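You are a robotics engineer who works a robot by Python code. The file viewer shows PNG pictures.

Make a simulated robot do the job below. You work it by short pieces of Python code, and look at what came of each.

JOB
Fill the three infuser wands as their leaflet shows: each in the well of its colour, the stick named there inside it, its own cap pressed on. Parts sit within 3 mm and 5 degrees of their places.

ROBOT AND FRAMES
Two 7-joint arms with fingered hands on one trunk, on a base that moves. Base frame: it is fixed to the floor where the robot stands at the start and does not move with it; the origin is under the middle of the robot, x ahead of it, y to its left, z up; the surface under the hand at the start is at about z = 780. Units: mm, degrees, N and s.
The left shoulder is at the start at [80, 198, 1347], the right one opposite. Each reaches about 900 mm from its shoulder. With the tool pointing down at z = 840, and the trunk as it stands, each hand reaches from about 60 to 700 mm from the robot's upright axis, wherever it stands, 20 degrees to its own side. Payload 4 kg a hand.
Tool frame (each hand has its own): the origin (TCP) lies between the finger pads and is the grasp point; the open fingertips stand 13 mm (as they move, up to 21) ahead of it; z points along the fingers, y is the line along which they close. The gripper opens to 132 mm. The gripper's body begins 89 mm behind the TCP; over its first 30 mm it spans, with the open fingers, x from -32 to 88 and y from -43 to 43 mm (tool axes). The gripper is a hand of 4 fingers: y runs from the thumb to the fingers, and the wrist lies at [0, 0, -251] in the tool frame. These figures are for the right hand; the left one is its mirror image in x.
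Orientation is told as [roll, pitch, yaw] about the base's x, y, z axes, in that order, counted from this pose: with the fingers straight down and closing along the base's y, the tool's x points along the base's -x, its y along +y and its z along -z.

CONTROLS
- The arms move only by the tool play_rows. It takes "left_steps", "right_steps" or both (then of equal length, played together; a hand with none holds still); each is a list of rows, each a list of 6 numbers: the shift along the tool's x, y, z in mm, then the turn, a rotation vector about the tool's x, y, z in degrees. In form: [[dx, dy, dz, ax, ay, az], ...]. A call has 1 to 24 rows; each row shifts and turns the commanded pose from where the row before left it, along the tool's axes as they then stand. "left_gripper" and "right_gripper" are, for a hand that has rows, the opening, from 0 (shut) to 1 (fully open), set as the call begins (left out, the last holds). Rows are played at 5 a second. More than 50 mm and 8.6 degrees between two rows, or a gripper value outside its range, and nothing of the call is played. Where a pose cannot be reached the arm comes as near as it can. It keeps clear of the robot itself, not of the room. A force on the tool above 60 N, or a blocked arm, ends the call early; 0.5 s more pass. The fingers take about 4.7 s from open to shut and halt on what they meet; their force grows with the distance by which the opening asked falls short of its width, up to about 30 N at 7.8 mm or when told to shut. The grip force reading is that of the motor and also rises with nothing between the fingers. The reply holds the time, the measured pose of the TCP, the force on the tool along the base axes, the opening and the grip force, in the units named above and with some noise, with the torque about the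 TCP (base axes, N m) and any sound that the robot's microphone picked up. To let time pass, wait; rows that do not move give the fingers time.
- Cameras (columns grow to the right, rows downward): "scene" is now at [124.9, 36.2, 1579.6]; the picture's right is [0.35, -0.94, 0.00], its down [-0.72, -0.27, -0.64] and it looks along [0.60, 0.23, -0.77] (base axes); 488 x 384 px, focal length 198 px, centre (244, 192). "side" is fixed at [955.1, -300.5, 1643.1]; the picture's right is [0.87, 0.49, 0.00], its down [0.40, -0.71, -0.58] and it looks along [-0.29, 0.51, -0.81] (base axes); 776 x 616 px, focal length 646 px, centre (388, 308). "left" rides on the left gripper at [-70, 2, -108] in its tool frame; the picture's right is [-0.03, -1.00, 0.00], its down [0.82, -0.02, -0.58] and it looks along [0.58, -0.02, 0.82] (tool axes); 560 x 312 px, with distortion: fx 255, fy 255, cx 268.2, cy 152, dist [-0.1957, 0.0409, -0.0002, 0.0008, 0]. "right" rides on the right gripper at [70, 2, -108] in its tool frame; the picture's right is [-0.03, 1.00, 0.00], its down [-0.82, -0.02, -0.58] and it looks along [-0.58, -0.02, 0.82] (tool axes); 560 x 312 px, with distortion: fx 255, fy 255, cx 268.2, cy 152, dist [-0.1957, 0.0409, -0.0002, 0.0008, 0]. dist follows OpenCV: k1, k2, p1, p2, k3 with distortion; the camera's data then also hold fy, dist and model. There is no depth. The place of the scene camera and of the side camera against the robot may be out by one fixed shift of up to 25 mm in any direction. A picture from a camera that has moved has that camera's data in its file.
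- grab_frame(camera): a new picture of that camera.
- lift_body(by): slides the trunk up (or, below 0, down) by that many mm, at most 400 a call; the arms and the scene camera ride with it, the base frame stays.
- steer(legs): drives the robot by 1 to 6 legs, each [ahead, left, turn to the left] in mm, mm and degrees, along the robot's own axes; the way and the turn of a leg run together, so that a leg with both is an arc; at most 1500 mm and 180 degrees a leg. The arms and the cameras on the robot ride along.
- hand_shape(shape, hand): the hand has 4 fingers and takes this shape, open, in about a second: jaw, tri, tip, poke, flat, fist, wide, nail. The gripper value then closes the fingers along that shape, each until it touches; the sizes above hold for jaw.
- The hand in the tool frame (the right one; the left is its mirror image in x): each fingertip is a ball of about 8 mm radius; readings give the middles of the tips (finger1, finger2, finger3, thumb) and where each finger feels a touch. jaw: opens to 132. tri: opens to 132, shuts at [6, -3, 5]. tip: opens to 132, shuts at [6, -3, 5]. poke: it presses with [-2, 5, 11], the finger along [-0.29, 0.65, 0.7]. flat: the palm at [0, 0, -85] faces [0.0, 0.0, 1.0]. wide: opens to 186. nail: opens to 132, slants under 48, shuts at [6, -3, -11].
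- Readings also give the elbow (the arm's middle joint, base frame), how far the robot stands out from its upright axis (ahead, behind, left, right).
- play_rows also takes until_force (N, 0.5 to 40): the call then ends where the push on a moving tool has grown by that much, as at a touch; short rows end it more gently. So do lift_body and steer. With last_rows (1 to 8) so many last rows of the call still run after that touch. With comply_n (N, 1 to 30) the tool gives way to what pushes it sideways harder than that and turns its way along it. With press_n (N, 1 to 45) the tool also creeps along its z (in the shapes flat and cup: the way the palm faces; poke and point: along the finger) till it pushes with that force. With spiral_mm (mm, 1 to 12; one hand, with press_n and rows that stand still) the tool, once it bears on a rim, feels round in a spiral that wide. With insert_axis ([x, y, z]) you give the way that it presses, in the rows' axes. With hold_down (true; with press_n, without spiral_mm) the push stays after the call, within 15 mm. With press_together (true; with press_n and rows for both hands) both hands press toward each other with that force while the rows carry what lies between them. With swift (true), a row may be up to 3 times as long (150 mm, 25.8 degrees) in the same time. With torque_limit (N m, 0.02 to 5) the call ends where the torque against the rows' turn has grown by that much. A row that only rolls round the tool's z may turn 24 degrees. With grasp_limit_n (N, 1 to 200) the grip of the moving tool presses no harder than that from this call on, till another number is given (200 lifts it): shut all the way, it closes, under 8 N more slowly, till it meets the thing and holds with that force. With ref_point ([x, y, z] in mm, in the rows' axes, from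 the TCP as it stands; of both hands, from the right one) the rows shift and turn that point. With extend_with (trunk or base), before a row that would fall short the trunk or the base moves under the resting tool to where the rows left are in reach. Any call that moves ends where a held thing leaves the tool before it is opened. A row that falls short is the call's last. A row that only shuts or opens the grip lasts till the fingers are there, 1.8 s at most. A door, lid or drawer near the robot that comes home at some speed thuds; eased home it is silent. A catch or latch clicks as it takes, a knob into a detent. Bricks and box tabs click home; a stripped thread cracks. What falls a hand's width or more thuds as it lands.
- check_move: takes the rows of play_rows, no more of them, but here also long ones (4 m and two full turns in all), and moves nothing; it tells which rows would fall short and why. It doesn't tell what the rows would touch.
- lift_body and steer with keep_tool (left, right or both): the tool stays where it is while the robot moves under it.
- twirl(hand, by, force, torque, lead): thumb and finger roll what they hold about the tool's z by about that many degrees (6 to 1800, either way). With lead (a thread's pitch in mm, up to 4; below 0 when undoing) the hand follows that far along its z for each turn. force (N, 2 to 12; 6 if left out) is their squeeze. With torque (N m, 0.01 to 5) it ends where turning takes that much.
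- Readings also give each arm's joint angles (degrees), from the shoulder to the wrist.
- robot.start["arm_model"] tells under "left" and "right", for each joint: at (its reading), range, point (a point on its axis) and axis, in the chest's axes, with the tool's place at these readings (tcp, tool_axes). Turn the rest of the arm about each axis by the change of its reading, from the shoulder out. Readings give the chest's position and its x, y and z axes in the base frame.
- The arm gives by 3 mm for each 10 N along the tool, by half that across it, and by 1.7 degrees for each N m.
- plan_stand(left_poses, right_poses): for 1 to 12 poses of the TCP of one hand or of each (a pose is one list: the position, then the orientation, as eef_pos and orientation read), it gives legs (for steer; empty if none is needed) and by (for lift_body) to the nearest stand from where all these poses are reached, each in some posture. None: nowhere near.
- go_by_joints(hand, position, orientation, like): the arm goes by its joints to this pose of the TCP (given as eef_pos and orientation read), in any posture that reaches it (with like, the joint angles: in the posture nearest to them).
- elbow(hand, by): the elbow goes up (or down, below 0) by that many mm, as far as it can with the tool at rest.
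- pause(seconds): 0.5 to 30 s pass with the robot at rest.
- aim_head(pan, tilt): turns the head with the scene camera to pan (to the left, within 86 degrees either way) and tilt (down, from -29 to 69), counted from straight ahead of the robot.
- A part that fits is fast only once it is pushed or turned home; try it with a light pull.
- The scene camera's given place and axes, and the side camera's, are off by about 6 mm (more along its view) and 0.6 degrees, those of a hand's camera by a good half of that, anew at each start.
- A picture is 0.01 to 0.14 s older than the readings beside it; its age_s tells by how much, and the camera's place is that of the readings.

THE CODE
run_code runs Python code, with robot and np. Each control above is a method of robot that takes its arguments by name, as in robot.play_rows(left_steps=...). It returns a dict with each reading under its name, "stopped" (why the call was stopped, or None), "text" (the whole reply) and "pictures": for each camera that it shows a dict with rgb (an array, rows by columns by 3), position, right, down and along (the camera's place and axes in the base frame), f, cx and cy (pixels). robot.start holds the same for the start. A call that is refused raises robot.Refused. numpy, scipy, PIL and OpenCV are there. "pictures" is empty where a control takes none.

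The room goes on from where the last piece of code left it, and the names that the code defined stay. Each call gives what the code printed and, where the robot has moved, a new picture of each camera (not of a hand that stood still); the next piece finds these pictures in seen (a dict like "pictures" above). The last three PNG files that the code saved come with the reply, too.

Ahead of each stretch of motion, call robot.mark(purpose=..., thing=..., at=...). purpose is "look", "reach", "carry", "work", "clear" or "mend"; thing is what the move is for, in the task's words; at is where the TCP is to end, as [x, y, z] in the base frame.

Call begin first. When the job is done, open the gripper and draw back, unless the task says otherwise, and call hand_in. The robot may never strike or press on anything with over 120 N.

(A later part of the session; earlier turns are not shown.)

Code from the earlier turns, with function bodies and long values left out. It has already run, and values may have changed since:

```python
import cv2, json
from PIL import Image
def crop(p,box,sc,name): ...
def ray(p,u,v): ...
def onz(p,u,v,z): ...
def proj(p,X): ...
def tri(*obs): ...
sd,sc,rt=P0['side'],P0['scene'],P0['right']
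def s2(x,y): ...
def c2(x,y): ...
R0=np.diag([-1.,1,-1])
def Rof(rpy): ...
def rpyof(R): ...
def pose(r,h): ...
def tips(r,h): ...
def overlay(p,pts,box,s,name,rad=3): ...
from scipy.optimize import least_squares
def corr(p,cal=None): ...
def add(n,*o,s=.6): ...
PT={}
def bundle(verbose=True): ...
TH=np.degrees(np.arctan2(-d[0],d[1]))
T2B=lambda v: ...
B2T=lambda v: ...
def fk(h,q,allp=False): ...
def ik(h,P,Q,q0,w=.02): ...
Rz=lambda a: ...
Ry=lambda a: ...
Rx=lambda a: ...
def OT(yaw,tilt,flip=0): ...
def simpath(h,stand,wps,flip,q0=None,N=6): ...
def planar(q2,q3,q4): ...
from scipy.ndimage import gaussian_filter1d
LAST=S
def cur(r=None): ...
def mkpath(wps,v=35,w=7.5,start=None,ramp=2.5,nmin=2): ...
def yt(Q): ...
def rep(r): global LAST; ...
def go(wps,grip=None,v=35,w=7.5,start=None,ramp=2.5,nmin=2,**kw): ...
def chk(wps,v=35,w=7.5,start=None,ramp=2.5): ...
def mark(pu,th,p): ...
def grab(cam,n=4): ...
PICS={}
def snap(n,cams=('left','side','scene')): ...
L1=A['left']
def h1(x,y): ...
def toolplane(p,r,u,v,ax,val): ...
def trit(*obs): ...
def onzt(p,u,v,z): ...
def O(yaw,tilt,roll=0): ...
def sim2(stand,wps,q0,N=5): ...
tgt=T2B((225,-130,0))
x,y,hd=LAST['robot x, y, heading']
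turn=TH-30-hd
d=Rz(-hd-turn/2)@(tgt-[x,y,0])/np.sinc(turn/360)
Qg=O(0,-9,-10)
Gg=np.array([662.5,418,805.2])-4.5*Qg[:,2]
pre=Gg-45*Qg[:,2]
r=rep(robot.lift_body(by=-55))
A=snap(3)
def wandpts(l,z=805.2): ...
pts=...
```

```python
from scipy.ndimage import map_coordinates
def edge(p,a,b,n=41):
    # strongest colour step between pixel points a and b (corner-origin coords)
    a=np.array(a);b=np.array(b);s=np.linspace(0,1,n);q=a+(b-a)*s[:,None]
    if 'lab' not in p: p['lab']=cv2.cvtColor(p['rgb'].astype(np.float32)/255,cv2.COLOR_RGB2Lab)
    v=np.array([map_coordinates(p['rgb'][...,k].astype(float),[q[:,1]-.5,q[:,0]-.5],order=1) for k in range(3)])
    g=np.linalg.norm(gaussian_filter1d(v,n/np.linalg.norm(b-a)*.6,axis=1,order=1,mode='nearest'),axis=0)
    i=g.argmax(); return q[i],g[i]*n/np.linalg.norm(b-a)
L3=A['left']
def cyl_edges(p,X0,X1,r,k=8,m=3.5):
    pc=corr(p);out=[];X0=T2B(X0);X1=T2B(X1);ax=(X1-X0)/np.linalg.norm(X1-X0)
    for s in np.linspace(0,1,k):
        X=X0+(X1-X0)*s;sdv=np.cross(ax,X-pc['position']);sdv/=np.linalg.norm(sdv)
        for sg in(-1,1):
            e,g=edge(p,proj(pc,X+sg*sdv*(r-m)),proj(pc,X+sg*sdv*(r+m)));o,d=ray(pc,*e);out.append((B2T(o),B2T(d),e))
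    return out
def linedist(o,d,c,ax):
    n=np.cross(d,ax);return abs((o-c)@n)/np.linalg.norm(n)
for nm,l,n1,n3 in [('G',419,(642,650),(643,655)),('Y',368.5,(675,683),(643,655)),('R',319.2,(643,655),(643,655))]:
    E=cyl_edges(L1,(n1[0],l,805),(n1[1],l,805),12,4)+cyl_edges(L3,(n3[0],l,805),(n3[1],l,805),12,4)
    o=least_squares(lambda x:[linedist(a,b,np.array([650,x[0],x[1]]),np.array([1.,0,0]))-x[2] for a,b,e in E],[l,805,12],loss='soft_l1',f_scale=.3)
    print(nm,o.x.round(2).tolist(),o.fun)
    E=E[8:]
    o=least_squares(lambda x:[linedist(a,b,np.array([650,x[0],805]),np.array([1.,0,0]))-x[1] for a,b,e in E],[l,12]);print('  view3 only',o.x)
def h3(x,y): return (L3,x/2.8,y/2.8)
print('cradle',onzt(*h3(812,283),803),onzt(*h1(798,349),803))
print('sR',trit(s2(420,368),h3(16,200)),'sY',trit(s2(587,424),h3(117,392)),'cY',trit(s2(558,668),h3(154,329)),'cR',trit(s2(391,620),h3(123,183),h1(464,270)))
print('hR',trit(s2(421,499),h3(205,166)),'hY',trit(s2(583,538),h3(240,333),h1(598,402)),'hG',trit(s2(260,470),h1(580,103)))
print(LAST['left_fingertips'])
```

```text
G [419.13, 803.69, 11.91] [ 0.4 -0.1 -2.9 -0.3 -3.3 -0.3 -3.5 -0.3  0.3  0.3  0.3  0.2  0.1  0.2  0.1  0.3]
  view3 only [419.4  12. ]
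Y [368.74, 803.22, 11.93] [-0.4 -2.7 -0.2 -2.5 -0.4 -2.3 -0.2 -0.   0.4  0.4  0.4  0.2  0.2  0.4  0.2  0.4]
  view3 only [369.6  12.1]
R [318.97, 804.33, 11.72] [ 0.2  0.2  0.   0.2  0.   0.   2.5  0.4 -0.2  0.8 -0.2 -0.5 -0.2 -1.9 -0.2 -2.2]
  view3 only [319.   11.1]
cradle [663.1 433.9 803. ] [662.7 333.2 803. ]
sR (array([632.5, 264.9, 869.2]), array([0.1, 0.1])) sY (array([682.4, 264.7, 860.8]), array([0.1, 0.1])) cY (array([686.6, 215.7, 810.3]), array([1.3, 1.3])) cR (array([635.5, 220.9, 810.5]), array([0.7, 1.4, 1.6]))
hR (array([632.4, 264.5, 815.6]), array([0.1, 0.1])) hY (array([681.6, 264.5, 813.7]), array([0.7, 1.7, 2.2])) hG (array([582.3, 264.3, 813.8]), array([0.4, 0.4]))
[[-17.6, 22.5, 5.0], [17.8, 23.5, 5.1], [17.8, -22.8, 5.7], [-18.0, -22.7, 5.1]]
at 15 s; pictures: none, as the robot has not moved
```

```python
Gg=np.array([662.5,419.2,804.5])-4.7*Qg[:,2]
r=go([(Gg,Qg)],v=10,until_force=6)
Z=[0.]*6
def touch(r): print([l for l in r['text'].split('\n') if l.startswith('left') and ('touch' in l or 'feel' in l or 'tips' in l) or 'sound' in l or 'hear' in l])
if r['stopped'] is None:
    r=rep(robot.play_rows(left_steps=[Z,Z],left_gripper=0,grasp_limit_n=18)); print(r['text'])
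A=snap(4)
pts=np.vstack([tips(LAST,'left')]+wandpts(419.2,804.5))
overlay(corr(A['left']),pts,(0,0,560,312),2.8,'a.png')
```

```text
t 17.1 TCP [663.3 419.  809.3] yaw,tilt,roll [ -0.   -9.  -10.1] F [1.  0.1 0.6] w 29.6 gf 0.0 stop: None
t 18.4 TCP [663.4 419.2 809.5] yaw,tilt,roll [ -0.1  -9.  -10. ] F [-0.4 -0.2  1.2] w 19.6 gf 17.9 stop: None
time_s: 18.4
left_eef_pos: [549.2, 560.5, 809.5]
left_orientation: [10.1, -8.9, -168.4]
left_wrist_force: [-0.3, -0.3, 1.2]
left_mean force: [0.01, 0.39, 0.03]
left_torque: [-0.01, 0.04, -0.06]
left_grip_width: 19.6
left_finger_force: 17.9
left_shape: jaw
left_fingertips: [[-18.2, 16.5, 5.6], [18.2, 17.3, 5.0], [17.9, -16.3, 5.4], [-17.8, -17.4, 5.2]]
left_touch: [[-18.2, 10.5, 5.2], [18.1, 11.7, 3.9], [18.1, -12.0, 3.5], [-17.3, -11.5, 6.0]]
left_joint angles: [86.4, 29.7, 36.3, 20.5, 135.0, 123.7, -10.7]
left_elbow: [470.5, 326.9, 1109.8]
right_eef_pos: [852.7, -284.9, 947.2]
right_orientation: [0.0, 0.1, -16.5]
right_wrist_force: [-1.2, -0.2, 0.2]
right_mean force: [0.08, -0.12, -0.1]
right_torque: [0.01, 0.02, -0.04]
right_grip_width: 132.1
right_finger_force: 0.1
right_shape: jaw
right_fingertips: [[17.7, 73.9, 5.6], [-17.8, 74.3, 5.2], [-17.7, -74.1, 5.8], [17.9, -73.2, 4.7]]
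right_joint angles: [-16.6, 52.2, -2.5, 64.5, 117.1, 151.4, 43.7]
right_elbow: [559.6, -285.4, 1110.2]
left joints allow a turn about the tool's z of: [160.0, -190.0]
trunk travel left (down, up): [-702.0, 138.0]
robot x, y, heading: [255.3, -77.0, -16.4]
stands out: [696.0, 275.0, 815.0, 279.0]
chest position: [255.8, -74.1, 1292.4]
chest axes: [[0.9589, -0.2836, -0.0019], [0.2836, 0.9589, -0.0022], [0.0025, 0.0016, 1.0]]
head pan, tilt: [20.7, 50.0]
at 18 s; pictures: scene, left, side, a.png
```

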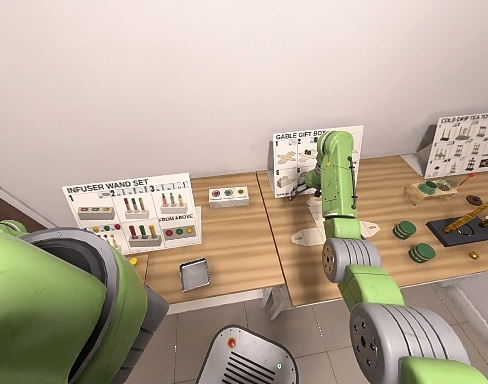

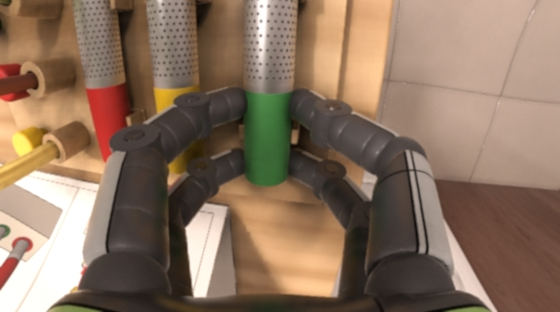

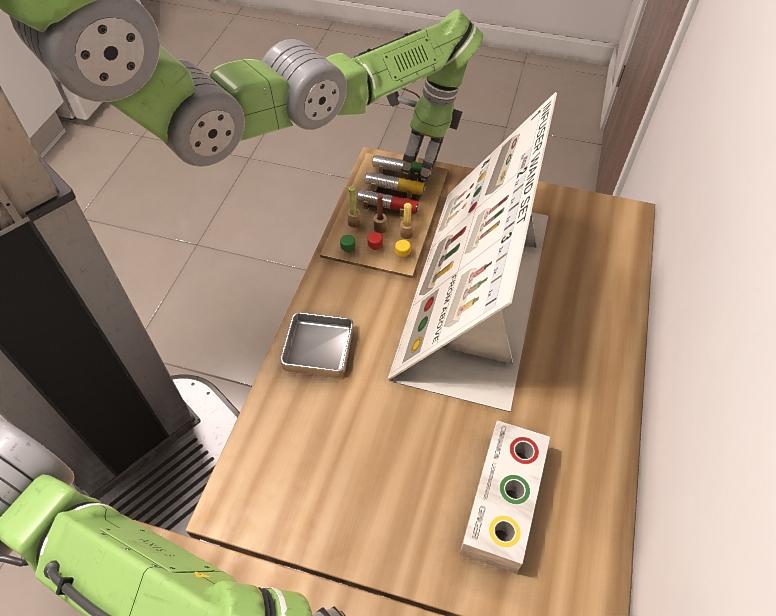

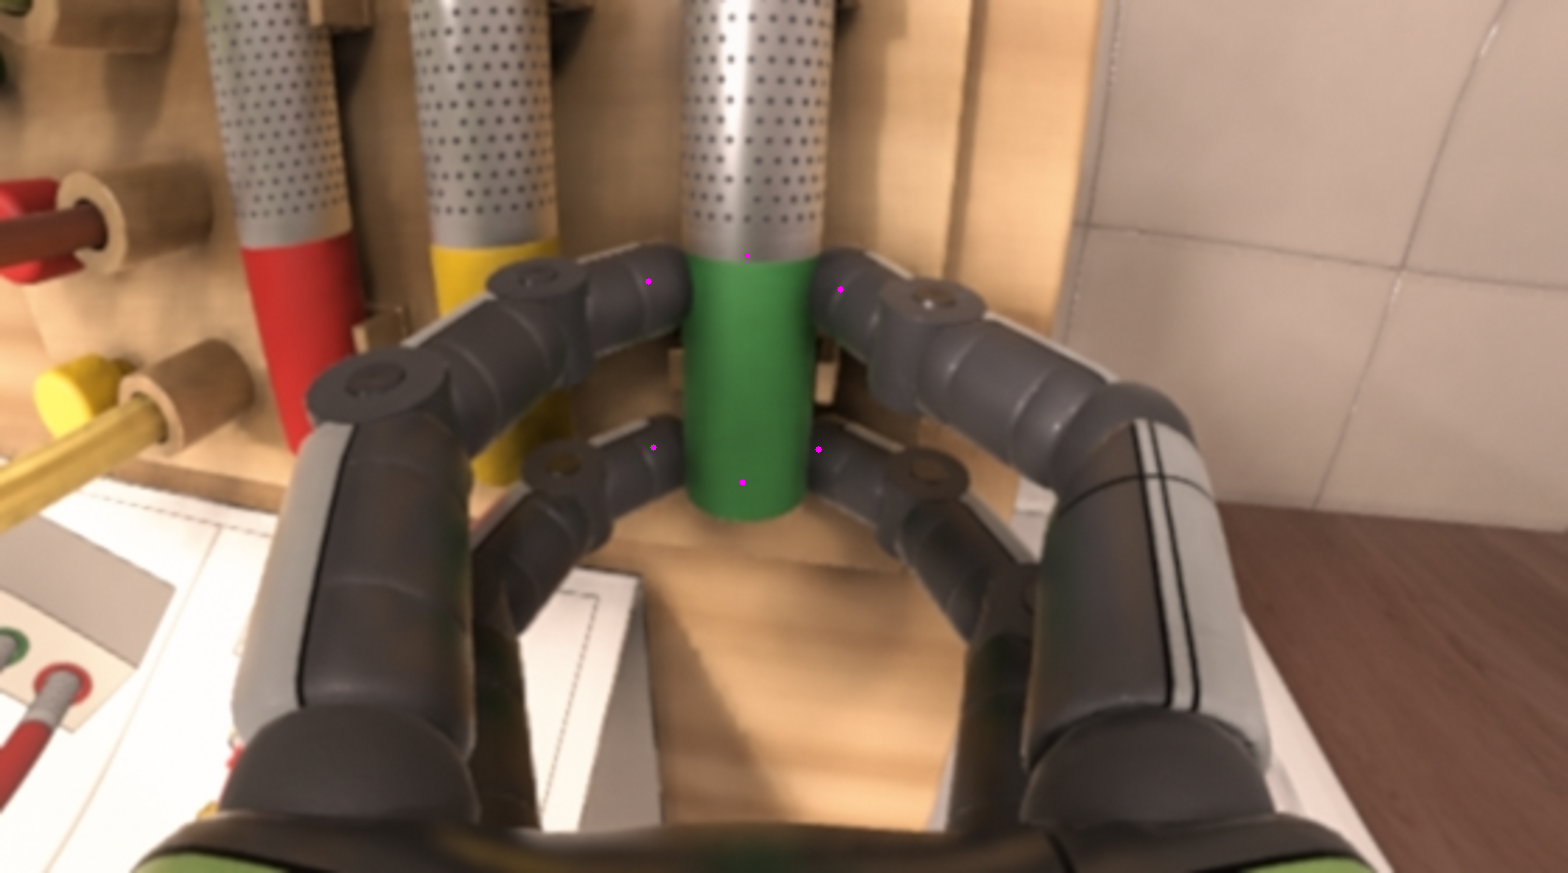

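```python
def handspheres(w=30):
    s=[];y=w/2+8
    for x in(-18,18):
        for sg in(-1,1):
            s+=[(x,sg*y,5,8),(x,sg*(y+14),-13,10),(x,sg*(y+19),-29,10),(x,sg*(y+23),-45,11),(x,sg*38,-70,11),(x,sg*28,-98,17),(x,sg*26,-120,18)]
    s+=[(-75,0,-105,18),(-82,0,-130,18),(50,0,-105,15),(50,0,-140,15),(0,0,-155,40),(0,0,-200,50),(0,0,-251,70)]
    return np.array(s,float)
def d_leaf(X):
    a=np.array([732,-32,785.]);e1=np.array([0,1.,0]);e2=np.array([151,0,259.]);L=np.linalg.norm(e2);e2/=L
    u=np.clip((X-a)@e1,0,419);v=np.clip((X-a)@e2,0,L);return np.linalg.norm(X-a-u[:,None]*e1-v[:,None]*e2,axis=1)
def d_cyl(X,n,l,top,r): return np.hypot(np.maximum(np.hypot(X[:,0]-n,X[:,1]-l)-r,0),np.maximum(X[:,2]-top,0))
def d_box(X,lo,hi): return np.linalg.norm(np.maximum(np.maximum(np.array(lo)-X,X-np.array(hi)),0),axis=1)
OBS={'leaf':d_leaf,'sG':lambda X:d_cyl(X,582.5,264.7,876,6.5),'sR':lambda X:d_cyl(X,632.4,264.7,869,6),'sY':lambda X:d_cyl(X,682.3,264.7,861,7),
 'tray':lambda X:d_box(X,(553,-62,770),(668,52,807)),'stand':lambda X:d_box(X,(897,-260,770),(975,-78,832)),'table':lambda X:X[:,2]-780}
def clear(ps,w=30,held=None,skip=()):
    s=handspheres(w)
    if held is not None: s=np.vstack([s,held])
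    out={}
    for k,f in OBS.items():
        if k in skip: continue
        d=[(f(p+s[:,:3]@Q.T)-s[:,3]).min() for p,Q in ps]; out[k]=(round(float(min(d))),int(np.argmin(d)))
    print(out)
p,Q=cur(); Bt=Q.T@(np.array([573.4,419.2,804.5])-p); At=Q.T@np.array([1.,0,0]); print(Bt,At.round(3).tolist())
heldW=np.array([np.r_[Bt+At*s,12] for s in np.linspace(8,105,6)])
Qp=O(15,81); wG=B2T(PT['wG']); hov=wG+[0,0,14]-Qp@Bt
Wc=[(p+[1,2,35],Q),((660,385,912),O(0,-5,-4)),((680,220,945),O(4,12)),((735,20,952),O(10,50)),((835,-140,947),O(15,74)),(hov,Qp)]
ps=chk(Wc,v=45,w=8); clear(ps,22,heldW); print(hov)
```

```text
[-88.1  -0.7  19. ] [0.988, -0.002, -0.157]
20 rows
left hand would fall short: row 12, 13, 14, 15, 16, 17, 18, 19 (row 12: the arm would meet the robot's body; short by 38.0 mm and 7.0 degrees; another posture of the arm reaches the last pose; with extend_with the robot looks for a place from which the rows are in reach)
left fingertips at the last pose, as now bent (base frame): [[967.0, 40.0, 918.0], [972.0, 41.0, 953.0], [956.0, 70.0, 953.0], [951.0, 69.0, 918.0]]
{'leaf': (32, 14), 'sG': (26, 6), 'sR': (40, 6), 'sY': (61, 6), 'tray': (65, 12), 'stand': (9, 20), 'table': (11, 0)}
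[ 940.  -170.8  935.4]
at 18 s; pictures: scene, side
```

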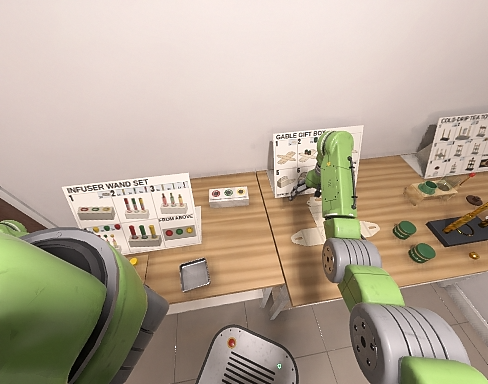

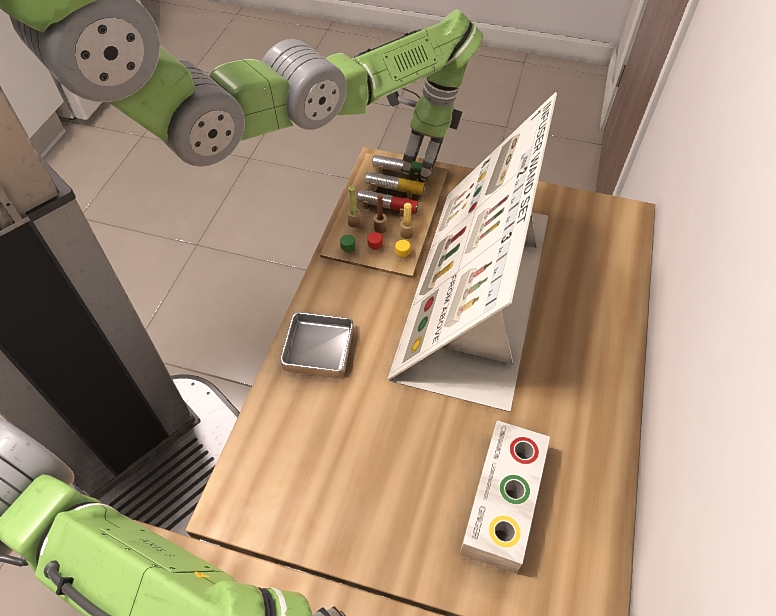

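```python
Wc=[(p+[1,2,35],Q),((665,385,912),O(0,-6,-4)),((700,220,930),O(2,0)),((745,20,935),O(6,8)),((800,-120,940),O(12,28)),((885,-165,943),O(15,58)),(hov,Qp)]
ps=chk(Wc,v=45,w=8); clear(ps,22,heldW)
rows,_=mkpath(Wc,v=45,w=8); dn=Qp.T@np.array([0,0,-62.])
print(robot.check_move(left_steps=rows+[[*map(float,dn),0,0,0]])['text'])
clear([(hov+[0,0,-60],Qp)],22)
```

```text
23 rows
every row is in reach
left fingertips at the last pose, as now bent (base frame): [[967.0, 40.0, 918.0], [972.0, 42.0, 954.0], [956.0, 71.0, 954.0], [951.0, 69.0, 918.0]]
{'leaf': (25, 14), 'sG': (29, 6), 'sR': (34, 6), 'sY': (48, 6), 'tray': (83, 13), 'stand': (9, 23), 'table': (11, 0)}
every row is in reach
left fingertips at the last pose, as now bent (base frame): [[967.0, 40.0, 856.0], [972.0, 42.0, 892.0], [956.0, 71.0, 892.0], [951.0, 69.0, 856.0]]
{'leaf': (121, 0), 'sG': (438, 0), 'sR': (430, 0), 'sY': (426, 0), 'tray': (136, 0), 'stand': (17, 0), 'table': (17, 0)}
at 18 s; pictures: scene, side
```

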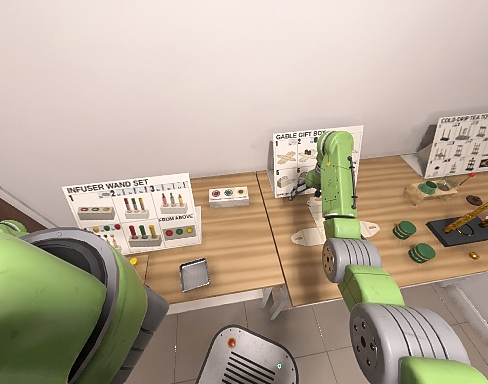

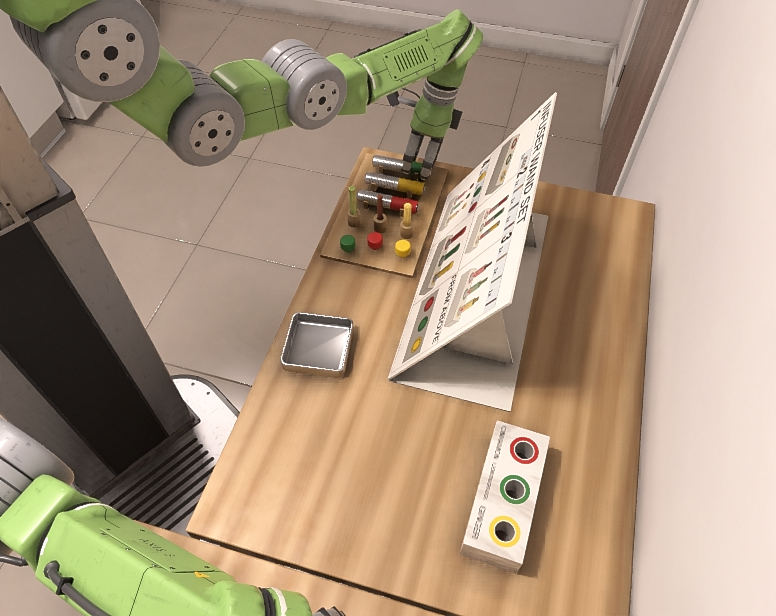

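```python
hov=wG+[0,0,17]-Qp@Bt
Wc=[(p+[1,2,35],Q),((665,385,912),O(0,-6,-4)),((700,220,930),O(2,0)),((738,20,935),O(6,7)),((792,-130,940),O(12,27)),((880,-170,947),O(15,57)),(hov,Qp)]
rows,ps=mkpath(Wc,v=45,w=8); clear(ps,22,heldW); t=robot.check_move(left_steps=rows)['text']; print(len(rows),t)
if t.startswith('every'):
    mark('carry','green infuser wand into the green well',hov-[0,0,60])
    r=go(Wc,v=45,w=8); touch(r); print(hov,r['left_joint angles'],r['chest position'])
    A=snap(5); p,Q=cur()
    pts=np.vstack([tips(LAST,'left')]+[T2B(p+Q@(Bt+At*s)) for s in (0,66.6,113)]+[PT[k] for k in ['wR','wG','wY']])
    overlay(corr(A['left']),pts,(0,0,560,312),2.8,'a.png')
    overlay(corr(A['side']),pts,(450,400,580,560),7,'b.png')
    overlay(corr(A['scene']),pts,(190,150,270,220),12,'c.png')
```

```text
{'leaf': (33, 14), 'sG': (30, 6), 'sR': (36, 6), 'sY': (50, 6), 'tray': (81, 14), 'stand': (12, 24), 'table': (11, 0)}
24 every row is in reach
left fingertips at the last pose, as now bent (base frame): [[967.0, 40.0, 920.0], [972.0, 42.0, 956.0], [956.0, 71.0, 956.0], [951.0, 69.0, 920.0]]
t 24.1 TCP [ 943.3 -169.2  939.5] yaw,tilt,roll [15.2 81.1 -0.1] F [-0.9  0.1 -0.4] w 19.9 gf 17.8 stop: None
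['left_fingertips: [[-18.0, 15.9, 4.2], [18.9, 16.5, 3.3], [17.8, -16.5, 3.2], [-18.4, -15.8, 3.6]]', 'left_touch: [[-17.7, 11.8, 5.1], [18.0, 11.2, 2.9], [17.1, -11.1, 2.6], [-18.3, -11.2, 5.5]]']
[ 940.  -170.8  938.4] [-7.6, -2.2, 19.3, 80.9, 89.1, 64.5, 146.5] [256.4, -76.4, 1291.7]
at 24 s; pictures: scene, left, side, a.png, b.png, c.png
```

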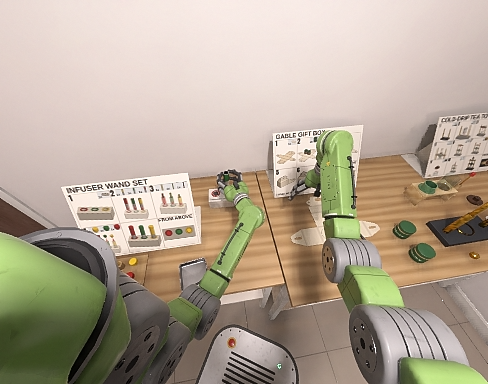

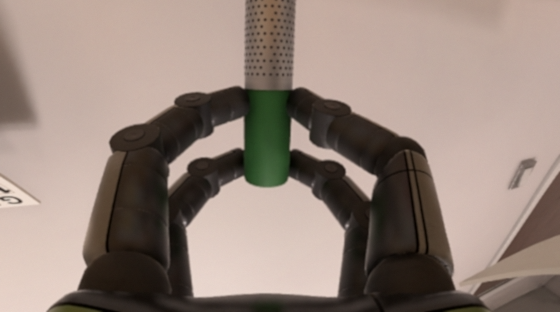

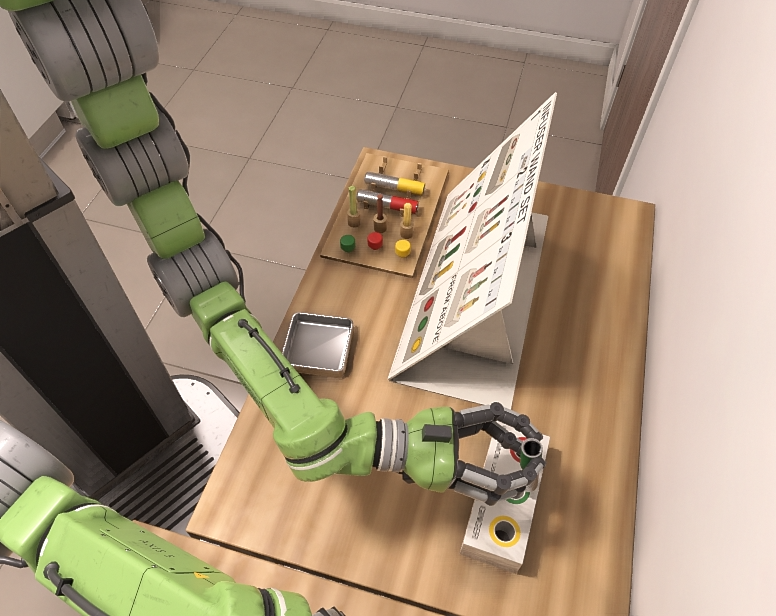

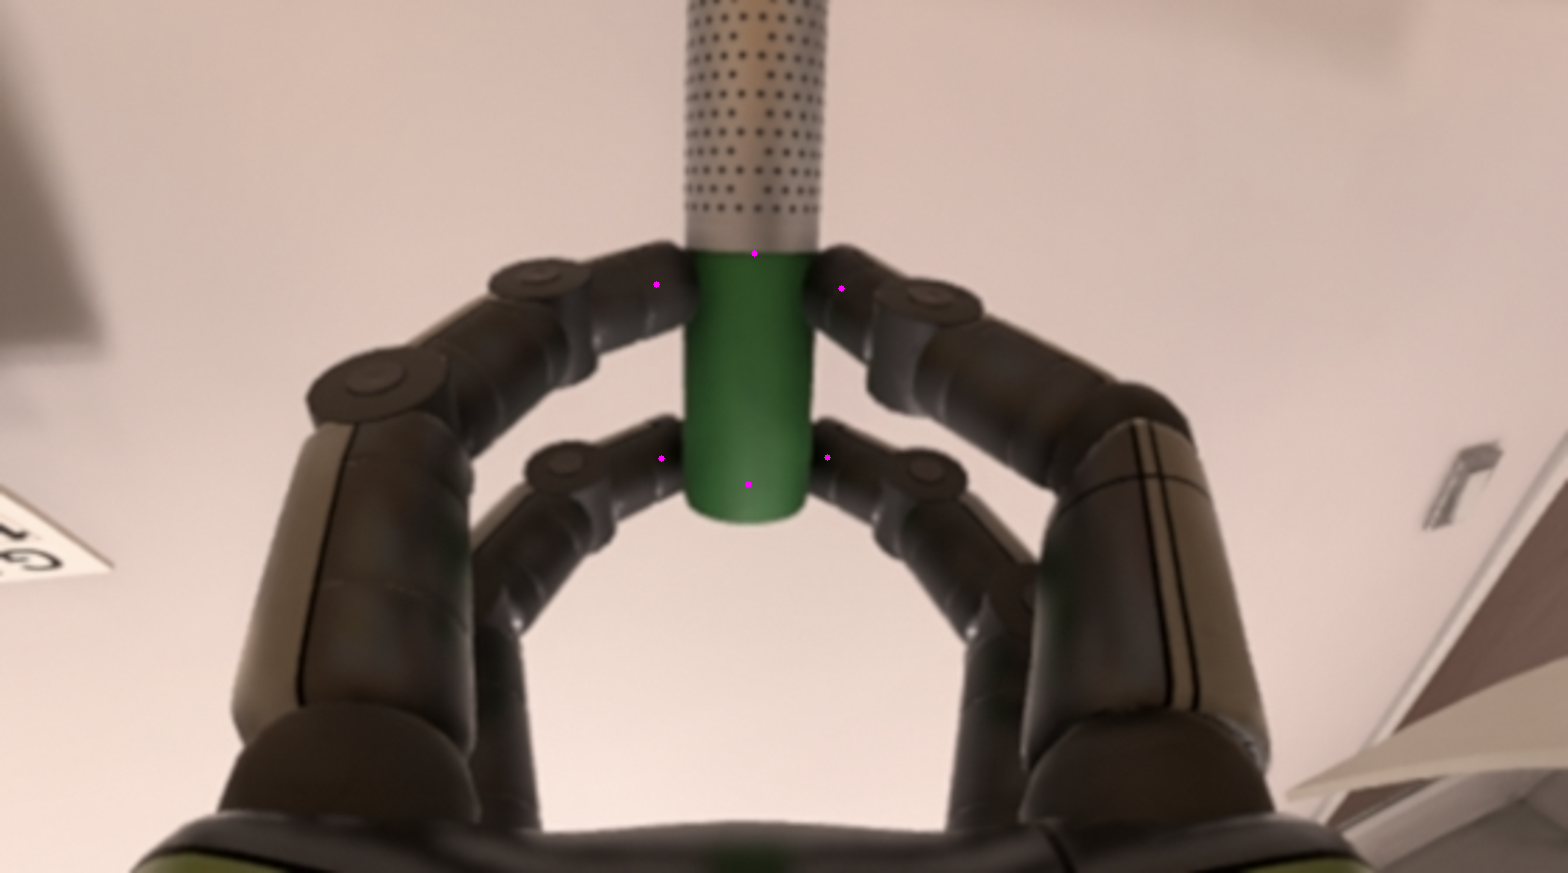

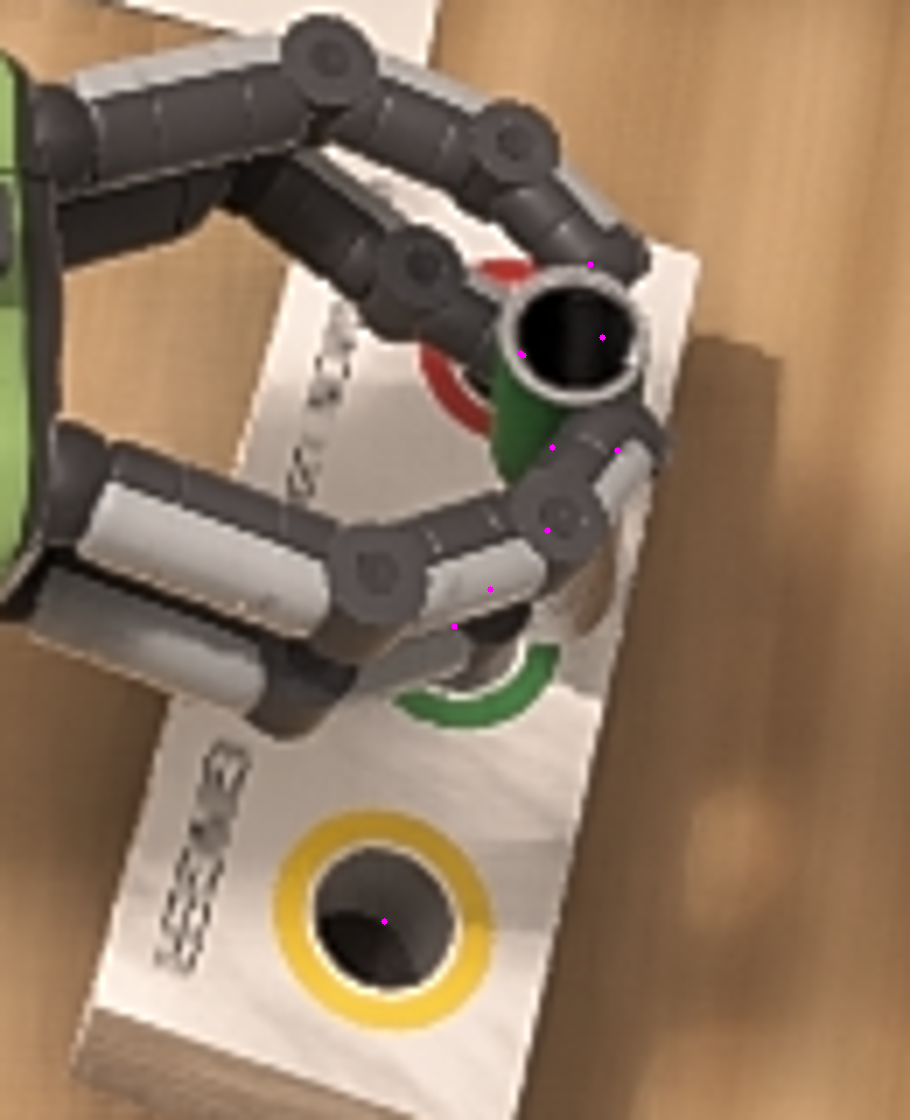

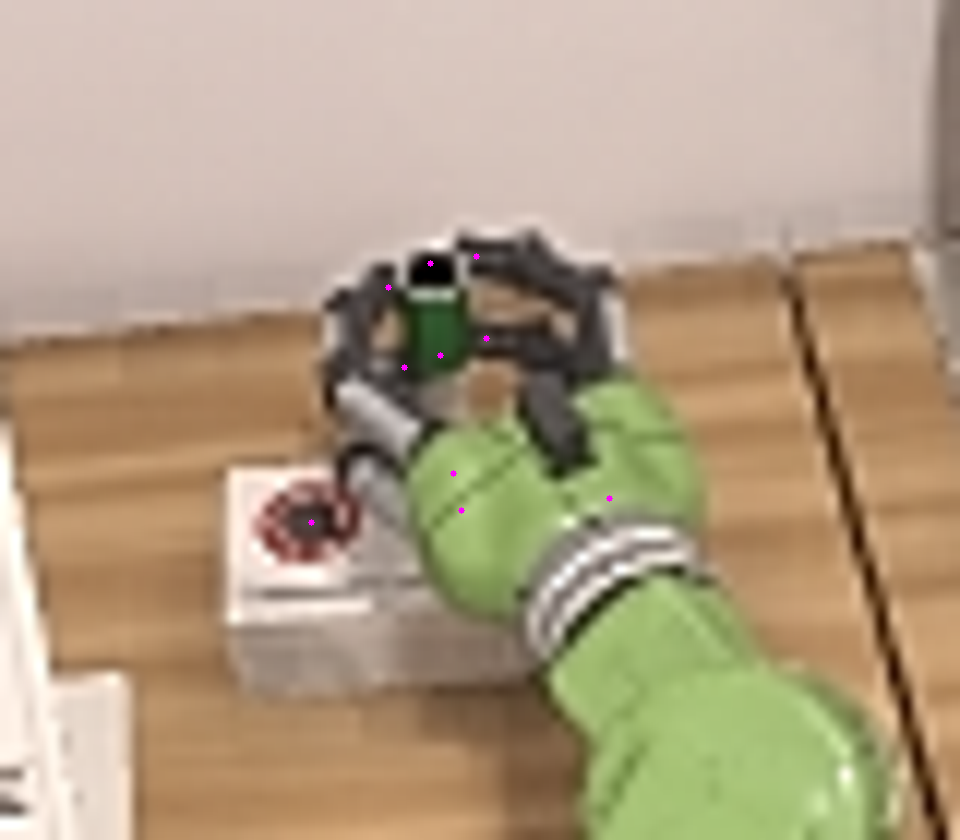

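```python
def camtool(n):
    # hand camera expressed in the tool frame, averaged over snapshots
    ps=[];Bs=[]
    for k in n:
        c=corr(PICS[k]['left']);P,R=pose(PICS[k]['r'],'left');ps.append(R.T@(c['position']-P));Bs.append(R.T@np.array([c['right'],c['down'],c['along']]).T)
    print(np.array(ps)); U,_,V=np.linalg.svd(np.mean(Bs,0));B=U@V
    return dict(position=np.mean(ps,0),right=B[:,0],down=B[:,1],along=B[:,2],**{k:c[k] for k in('f','fy','cx','cy','dist')})
CT=camtool([1,2,3,4,5])
def dots(p,box=(248,2,292,84)):
    g=cv2.cvtColor(p['rgb'],cv2.COLOR_RGB2GRAY).astype(np.float32);g=np.log(g+5)
    d=cv2.GaussianBlur(g,(0,0),2.2)-cv2.GaussianBlur(g,(0,0),.7);mx=cv2.dilate(d,np.ones((3,3)));out=[]
    for y,x in zip(*np.where((d==mx)&(d>.06))):
        if box[0]<=x<box[2] and box[1]<=y<box[3]:
            out.append((x+.5+.5*(d[y,x-1]-d[y,x+1])/(d[y,x-1]-2*d[y,x]+d[y,x+1]),y+.5+.5*(d[y-1,x]-d[y+1,x])/(d[y-1,x]-2*d[y,x]+d[y+1,x])))
    return np.array(out)
def wand_axis(x): # x: y,z at tool x=0, tilt about y, tilt about z
    a=np.array([1,np.tan(np.radians(x[3])),-np.tan(np.radians(x[2]))]);return np.array([0,x[0],x[1]]),a/np.linalg.norm(a)
def fit_edges(p,vs):
    E=[]
    for v in vs:
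        for a,b in [((238,v),(250,v)),((284+(180-v)*.025,v),(296+(180-v)*.025,v))]:
            e,g=edge(p,a,b,121);E.append(ray(CT,*e))
    o=least_squares(lambda x:[linedist(a,b,*wand_axis(x))-12 for a,b in E],[0,5,9,0],loss='soft_l1',f_scale=.15);return o
for k in (4,5):
    o=fit_edges(PICS[k]['left'],list(range(3,84,4))+list(range(124,146,3)));print(k,o.x.round(2).tolist(),np.abs(o.fun).mean())
def oncyl(uv,c,a,r=12):
    o,d=ray(CT,*uv);w=o-c;wp=w-(w@a)*a;dp=d-(d@a)*a;A_=dp@dp;B_=wp@dp;D=B_*B_-A_*(wp@wp-r*r)
    return o+d*(-B_-np.sqrt(max(D,0)))/A_
def unroll(D,x):
    c,a=wand_axis(x);e2=np.array([0,1.,0]);e2-=a*(a@e2);e2/=np.linalg.norm(e2);e3=np.cross(e2,a)
    X=np.array([oncyl(d,c,a) for d in D])-c;return np.c_[X@a,np.degrees(np.arctan2(X@e2,X@e3))]
D4,D5=dots(PICS[4]['left']),dots(PICS[5]['left'])
u=unroll(D5,[-.5,5,9,0]);print(len(D4),len(D5));print(u[np.argsort(-u[:,0])][:45].round(1).tolist())
crop(A['side'],(495,430,555,510),14,'b.png')
```

```text
[[ -69.1    1.3 -108.5]
 [ -68.2    0.1 -110.6]
 [ -70.5    1.4 -110.9]
 [ -70.4   -0.4 -110.8]
 [ -68.6    1.  -108.3]]
4 [-0.46, -1.34, 26.69, 1.48] 0.7212403778977784
5 [-0.7, 4.31, 19.07, -0.11] 0.06984877058205612
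75 82
[[-27.7, -58.4], [-31.7, -57.9], [-32.0, -47.4], [-32.1, 37.6], [-32.2, -32.1], [-32.3, 24.0], [-32.4, -18.0], [-32.4, 10.0], [-32.5, -4.0], [-34.7, -53.8], [-34.9, 44.6], [-35.0, -38.8], [-35.1, 30.9], [-35.2, -24.7], [-35.3, 17.0], [-35.4, -11.1], [-37.5, -58.1], [-37.8, -45.9], [-37.9, 37.5], [-38.1, -31.6], [-38.1, 23.9], [-38.2, -17.7], [-38.3, 9.9], [-38.3, -4.0], [-40.5, -54.0], [-40.7, 44.1], [-40.8, -38.5], [-40.9, 30.6], [-41.0, -24.5], [-41.1, 16.9], [-41.2, -10.7], [-43.6, -45.2], [-43.7, 37.4], [-43.8, -31.3], [-43.9, 23.8], [-44.0, -17.6], [-44.0, 10.0], [-44.0, -3.8], [-46.2, -53.2], [-46.4, 43.8], [-46.5, -37.8], [-46.6, 30.5], [-46.8, -24.2], [-46.8, 16.9], [-46.9, -10.5]]
at 24 s; pictures: b.png
```

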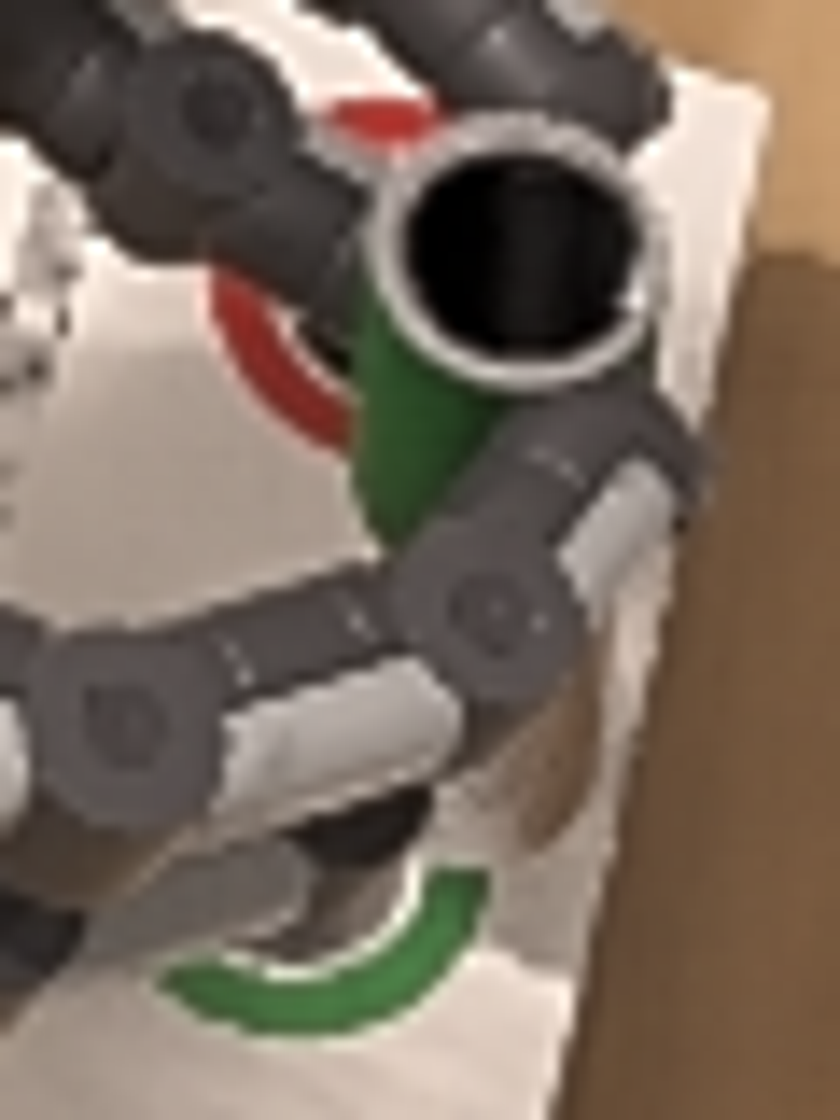

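```python
def fit_lattice(p,r=11.7,x0=(-.5,5,9,0)):
    D=dots(p);u=unroll(D,x0);ok=np.abs(u[:,1])<43;D=D[ok];u=u[ok]
    def per(v,lo,hi):
        T=np.linspace(lo,hi,400);z=np.exp(2j*np.pi*v[None]/T[:,None]).mean(1);i=np.abs(z).argmax();return T[i],np.angle(z[i])/2/np.pi*T[i]
    dx,ox=per(u[:,0],2.5,3.3);dp,op=per(u[:,1],6.2,7.7);I=np.round((u[:,0]-ox)/dx);J=np.round((u[:,1]-op)/dp)
    def f(x):
        c,a=wand_axis(x);e2=np.array([0,1.,0]);e2-=a*(a@e2);e2/=np.linalg.norm(e2);e3=np.cross(e2,a);ph=np.radians(x[6]+J*360/52)
        X=c+np.outer(x[4]+I*x[5],a)+r*(np.outer(np.sin(ph),e2)+np.outer(np.cos(ph),e3));return (proj(CT,X)-D).ravel()
    o=least_squares(f,[*x0,ox,dx,op],loss='soft_l1',f_scale=.2);cov=np.linalg.inv(o.jac.T@o.jac)*np.mean(o.fun**2)
    print(len(D),o.x.round(2).tolist(),'sd',np.sqrt(np.diag(cov))[:4].round(2).tolist(),'rms %.2f'%np.sqrt(np.mean(o.fun**2)));return o.x
x4=fit_lattice(PICS[4]['left']);x5=fit_lattice(PICS[5]['left'])
def circle_fit(p,c,r,m=1.5,angs=None,z=None):
    pc=corr(p);c=np.array(c,float);angs=np.radians(np.arange(0,360,10) if angs is None else angs)
    for it in range(3):
        X=[]
        for a in angs:
            d=np.array([np.cos(a),np.sin(a),0]);e,g=edge(p,proj(pc,T2B(c+d*(r-m))),proj(pc,T2B(c+d*(r+m))));X.append(B2T(onz(pc,*e,c[2])))
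        X=np.array(X);o=least_squares(lambda x:np.hypot(X[:,0]-x[0],X[:,1]-x[1])-x[2],[c[0],c[1],r],loss='cauchy',f_scale=.3);c[:2]=o.x[:2];r=o.x[2]
    return c,round(float(r),2),round(float(np.median(np.abs(o.fun))),2)
WELL={}
for k in 'RGY':
    a=circle_fit(sd,B2T(PT['w'+k]),14,2);b=circle_fit(sd,B2T(PT['w'+k]),21,2);print(k,a,b);WELL[k]=(a[0]+b[0])/2
for z in (961,964,967): print(circle_fit(A['side'],onzt(A['side'],495+522/14,430+252/14,z),9.5,1.5))
print('pred top',p+Q@(Bt+113*At),'bottom',p+Q@Bt)
print(trit((A['side'],495+522/14,430+252/14),(A['scene'],190+431/12,150+270/12)))
# wells in the later right-hand and scene views
ims=[]
for k in (2,3,5):
    q=PICS[k].get('right') or grab('right')
    if k==3: continue
    PICS[k]['right']=q; overlay(corr(q),[PT[w] for w in('wR','wG','wY')],(440,20,560,140),6,'t.png'); ims.append(np.array(Image.open('t.png')))
Image.fromarray(np.hstack(ims)).save('t.png')
ims=[]
for k in (2,3):
    overlay(corr(PICS[k]['scene']),[PT[w] for w in('wR','wG','wY')],(200,175,260,220),12,'u.png'); ims.append(np.array(Image.open('u.png')))
Image.fromarray(np.hstack(ims)).save('u.png')
```

```text
61 [-0.51, -2.93, 9.84, -0.03, -5.13, 2.8, -2.98] sd [0.04, 0.17, 0.17, 0.02] rms 0.06
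61 [-0.65, -3.98, 17.19, -0.13, -2.34, 2.8, 3.56] sd [0.02, 0.11, 0.11, 0.01] rms 0.04
R (array([ 947.8, -110.9,  830.8]), 14.56, 0.1) (array([ 948. , -110.8,  830.8]), 19.57, 0.09)
G (array([ 944.5, -168.8,  831.4]), 14.52, 0.13) (array([ 944.7, -168.6,  831.4]), 19.68, 0.11)
Y (array([ 941.3, -226.1,  830.9]), 12.32, 0.1) (array([ 941.4, -226. ,  830.9]), 19.66, 0.12)
(array([ 943.5, -167.8,  961. ]), 9.36, 0.19)
(array([ 943.2, -169.2,  964. ]), 9.33, 0.17)
(array([ 942.9, -170.7,  967. ]), 9.27, 0.2)
pred top [ 947.7 -166.9  962.5] bottom [ 948.1 -167.3  849.5]
(array([ 943.9, -167.5,  962.6]), array([0.5, 0.5]))
at 24 s; pictures: t.png, u.png
```

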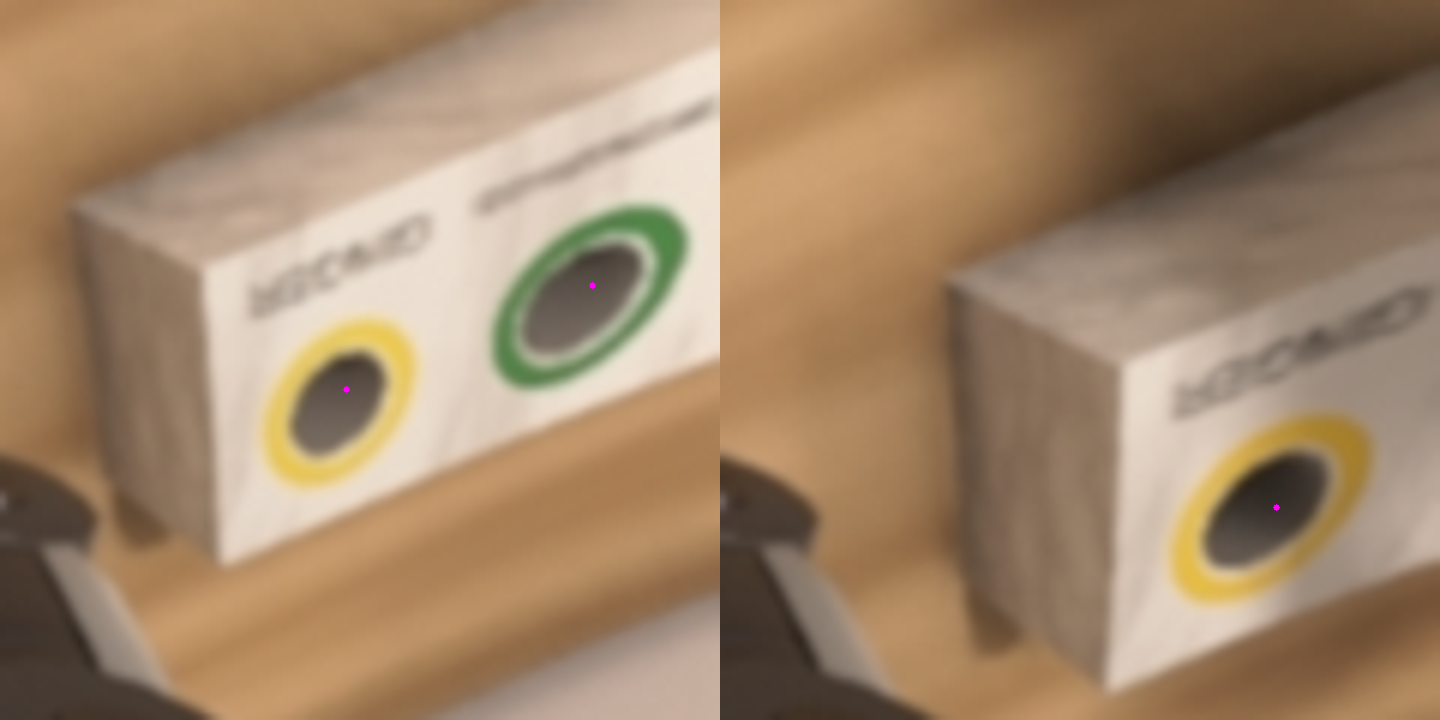

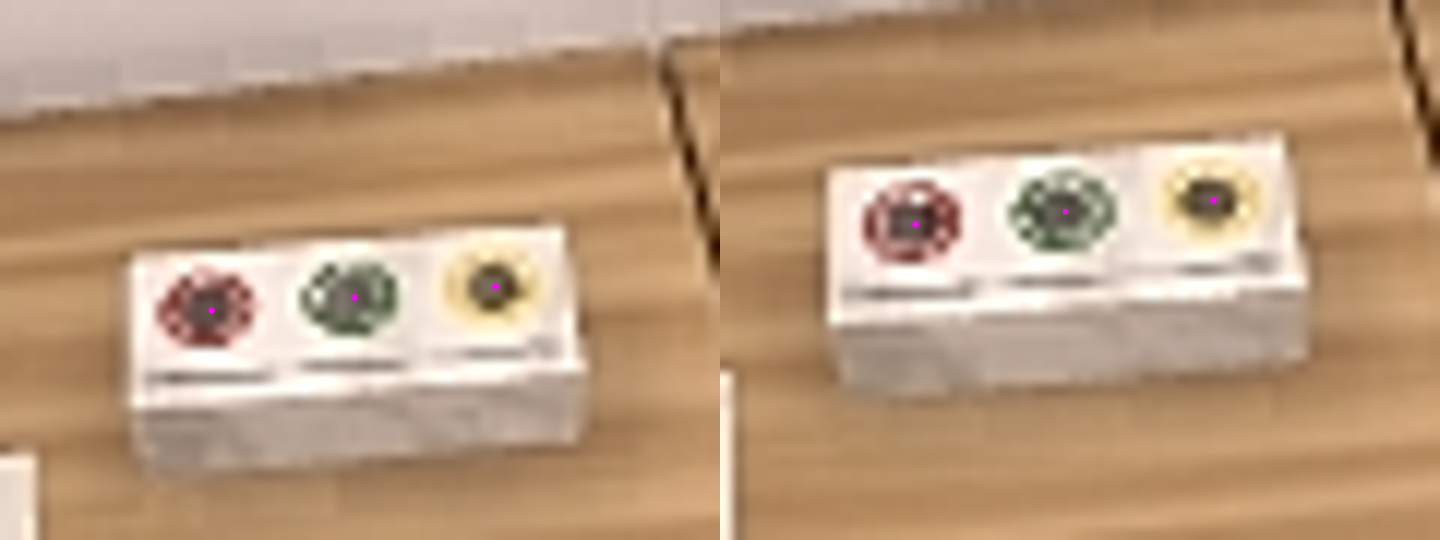

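```python
def fit_lattice(p,x0=(-.5,4,14,0),r=11.5,N=48):
    D=dots(p)
    c,a=wand_axis(x0);u=unroll(D,x0);ok=np.abs(u[:,1])<43;D=D[ok];u=u[ok]
    def per(v,lo,hi):
        T=np.linspace(lo,hi,400);z=np.exp(2j*np.pi*v[None]/T[:,None]).mean(1);i=np.abs(z).argmax();return T[i],np.angle(z[i])/2/np.pi*T[i]
    dx,ox=per(u[:,0],2.5,3.4);dp,op=per(u[:,1],6.2,8.2);I=np.round((u[:,0]-ox)/dx);J=np.round((u[:,1]-op)/dp)
    def f(x):
        c,a=wand_axis(x);e2=np.array([0,1.,0]);e2-=a*(a@e2);e2/=np.linalg.norm(e2);e3=np.cross(e2,a);ph=np.radians(x[6]+J*360/N)
        X=c+np.outer(x[4]+I*x[5],a)+r*(np.outer(np.sin(ph),e2)+np.outer(np.cos(ph),e3));return (proj(CT,X)-D).ravel()
    o=least_squares(f,[*x0,ox,dx,op],loss='soft_l1',f_scale=.2)
    print('lattice',len(D),o.x.round(2).tolist(),'rms %.3f'%np.sqrt(np.mean(o.fun**2)));return o.x
for N in (48,50,52): x4=fit_lattice(PICS[4]['left'],N=N,r=11.5*N/48);x5=fit_lattice(PICS[5]['left'],N=N,r=11.5*N/48)
A6=snap(6);x6=fit_lattice(A6['left'])
def wand_tool(x,stop=24.):
    c,a=wand_axis(x);return c+a*stop,c+a*(stop-113.3),a
def ring(c,a,r,k=24):
    e=np.cross(a,[.3,1,0]);e/=np.linalg.norm(e);f=np.cross(a,e);return [c+r*(np.cos(t)*e+np.sin(t)*f) for t in np.linspace(0,2*np.pi,k,endpoint=False)]
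Tt,Bt,At=wand_tool(x6);print(p+Q@Tt,p+Q@Bt,Q@At*100)
add('wY',(PICS[2]['right'],440+339/6,20+404/6),(PICS[5]['right'],440+(1266-720)/6,20+510/6),(PICS[2]['scene'],200+493/12,175+285/12),(PICS[3]['scene'],200+(1210-720)/12,175+200/12),s=.5)
add('wG',(PICS[2]['right'],440+583/6,20+299/6),(PICS[2]['scene'],200+351/12,175+298/12),(PICS[3]['scene'],200+(1063-720)/12,175+211/12),s=.5)
add('wR',(PICS[2]['scene'],200+207/12,175+309/12),(PICS[3]['scene'],200+(913-720)/12,175+221/12),s=.5)
add('sR',h3(16,200),s=1.2);add('sY',h3(117,392),s=1.2);add('cY',h3(154,329),s=1.2)
bundle()
for k in 'RGY':
    a=circle_fit(sd,B2T(PT['w'+k]),19.6,2);print(k,a);WELL[k]=a[0]
print(circle_fit(A6['side'],onzt(A6['side'],495+522/14,430+252/14,(p+Q@Tt)[2]),9.5,1.5))
overlay(corr(A6['side']),[T2B(p+Q@x) for x in ring(Tt,At,11.5)+ring(Bt+2*At,At,11.5)],(495,430,555,510),14,'b.png',2)
```

```text
lattice 61 [-0.59, 2.55, 9.9, -0.03, -1.74, 2.95, 4.37] rms 0.063
lattice 61 [-0.72, 2.27, 16.89, -0.13, 1.21, 2.95, 3.84] rms 0.048
lattice 61 [-0.59, 3.7, 9.87, -0.03, -1.3, 2.97, 4.15] rms 0.061
lattice 61 [-0.72, 3.3, 17.04, -0.13, 1.73, 2.97, 3.69] rms 0.039
lattice 61 [-0.59, 4.78, 9.84, -0.03, -0.9, 2.98, 3.95] rms 0.065
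lattice 61 [-0.73, 4.27, 17.19, -0.13, 2.21, 2.98, 3.56] rms 0.039
lattice 61 [-0.72, 2.33, 16.84, -0.13, 1.22, 2.95, 3.85] rms 0.050
[ 942.1 -168.7  962.9] [ 957.3 -165.   850.7] [-13.4  -3.2  99. ]
wY right 496.5 87.33333333333333 [ 0.2 -1.1]
side [3.1, -0.16, -3.82, -0.16, -0.02, -0.02]
scene [-0.74, -0.16, -3.47, -0.47, -0.31, 0.06]
left [0.73, 0.81, -0.89, -0.1, 0.09, -0.08]
right [1.58, 1.12, 9.51, -0.02, 0.08, -0.04]
shift [2.71, 9.81, 18.14]
R (array([ 949.8, -110.1,  829. ]), 19.68, 0.1)
G (array([ 946.6, -168.3,  829.7]), 19.79, 0.1)
Y (array([ 943.4, -225.9,  828.9]), 19.77, 0.1)
(array([ 945. , -168.4,  962.9]), 9.37, 0.19)
at 24 s; pictures: b.png
```

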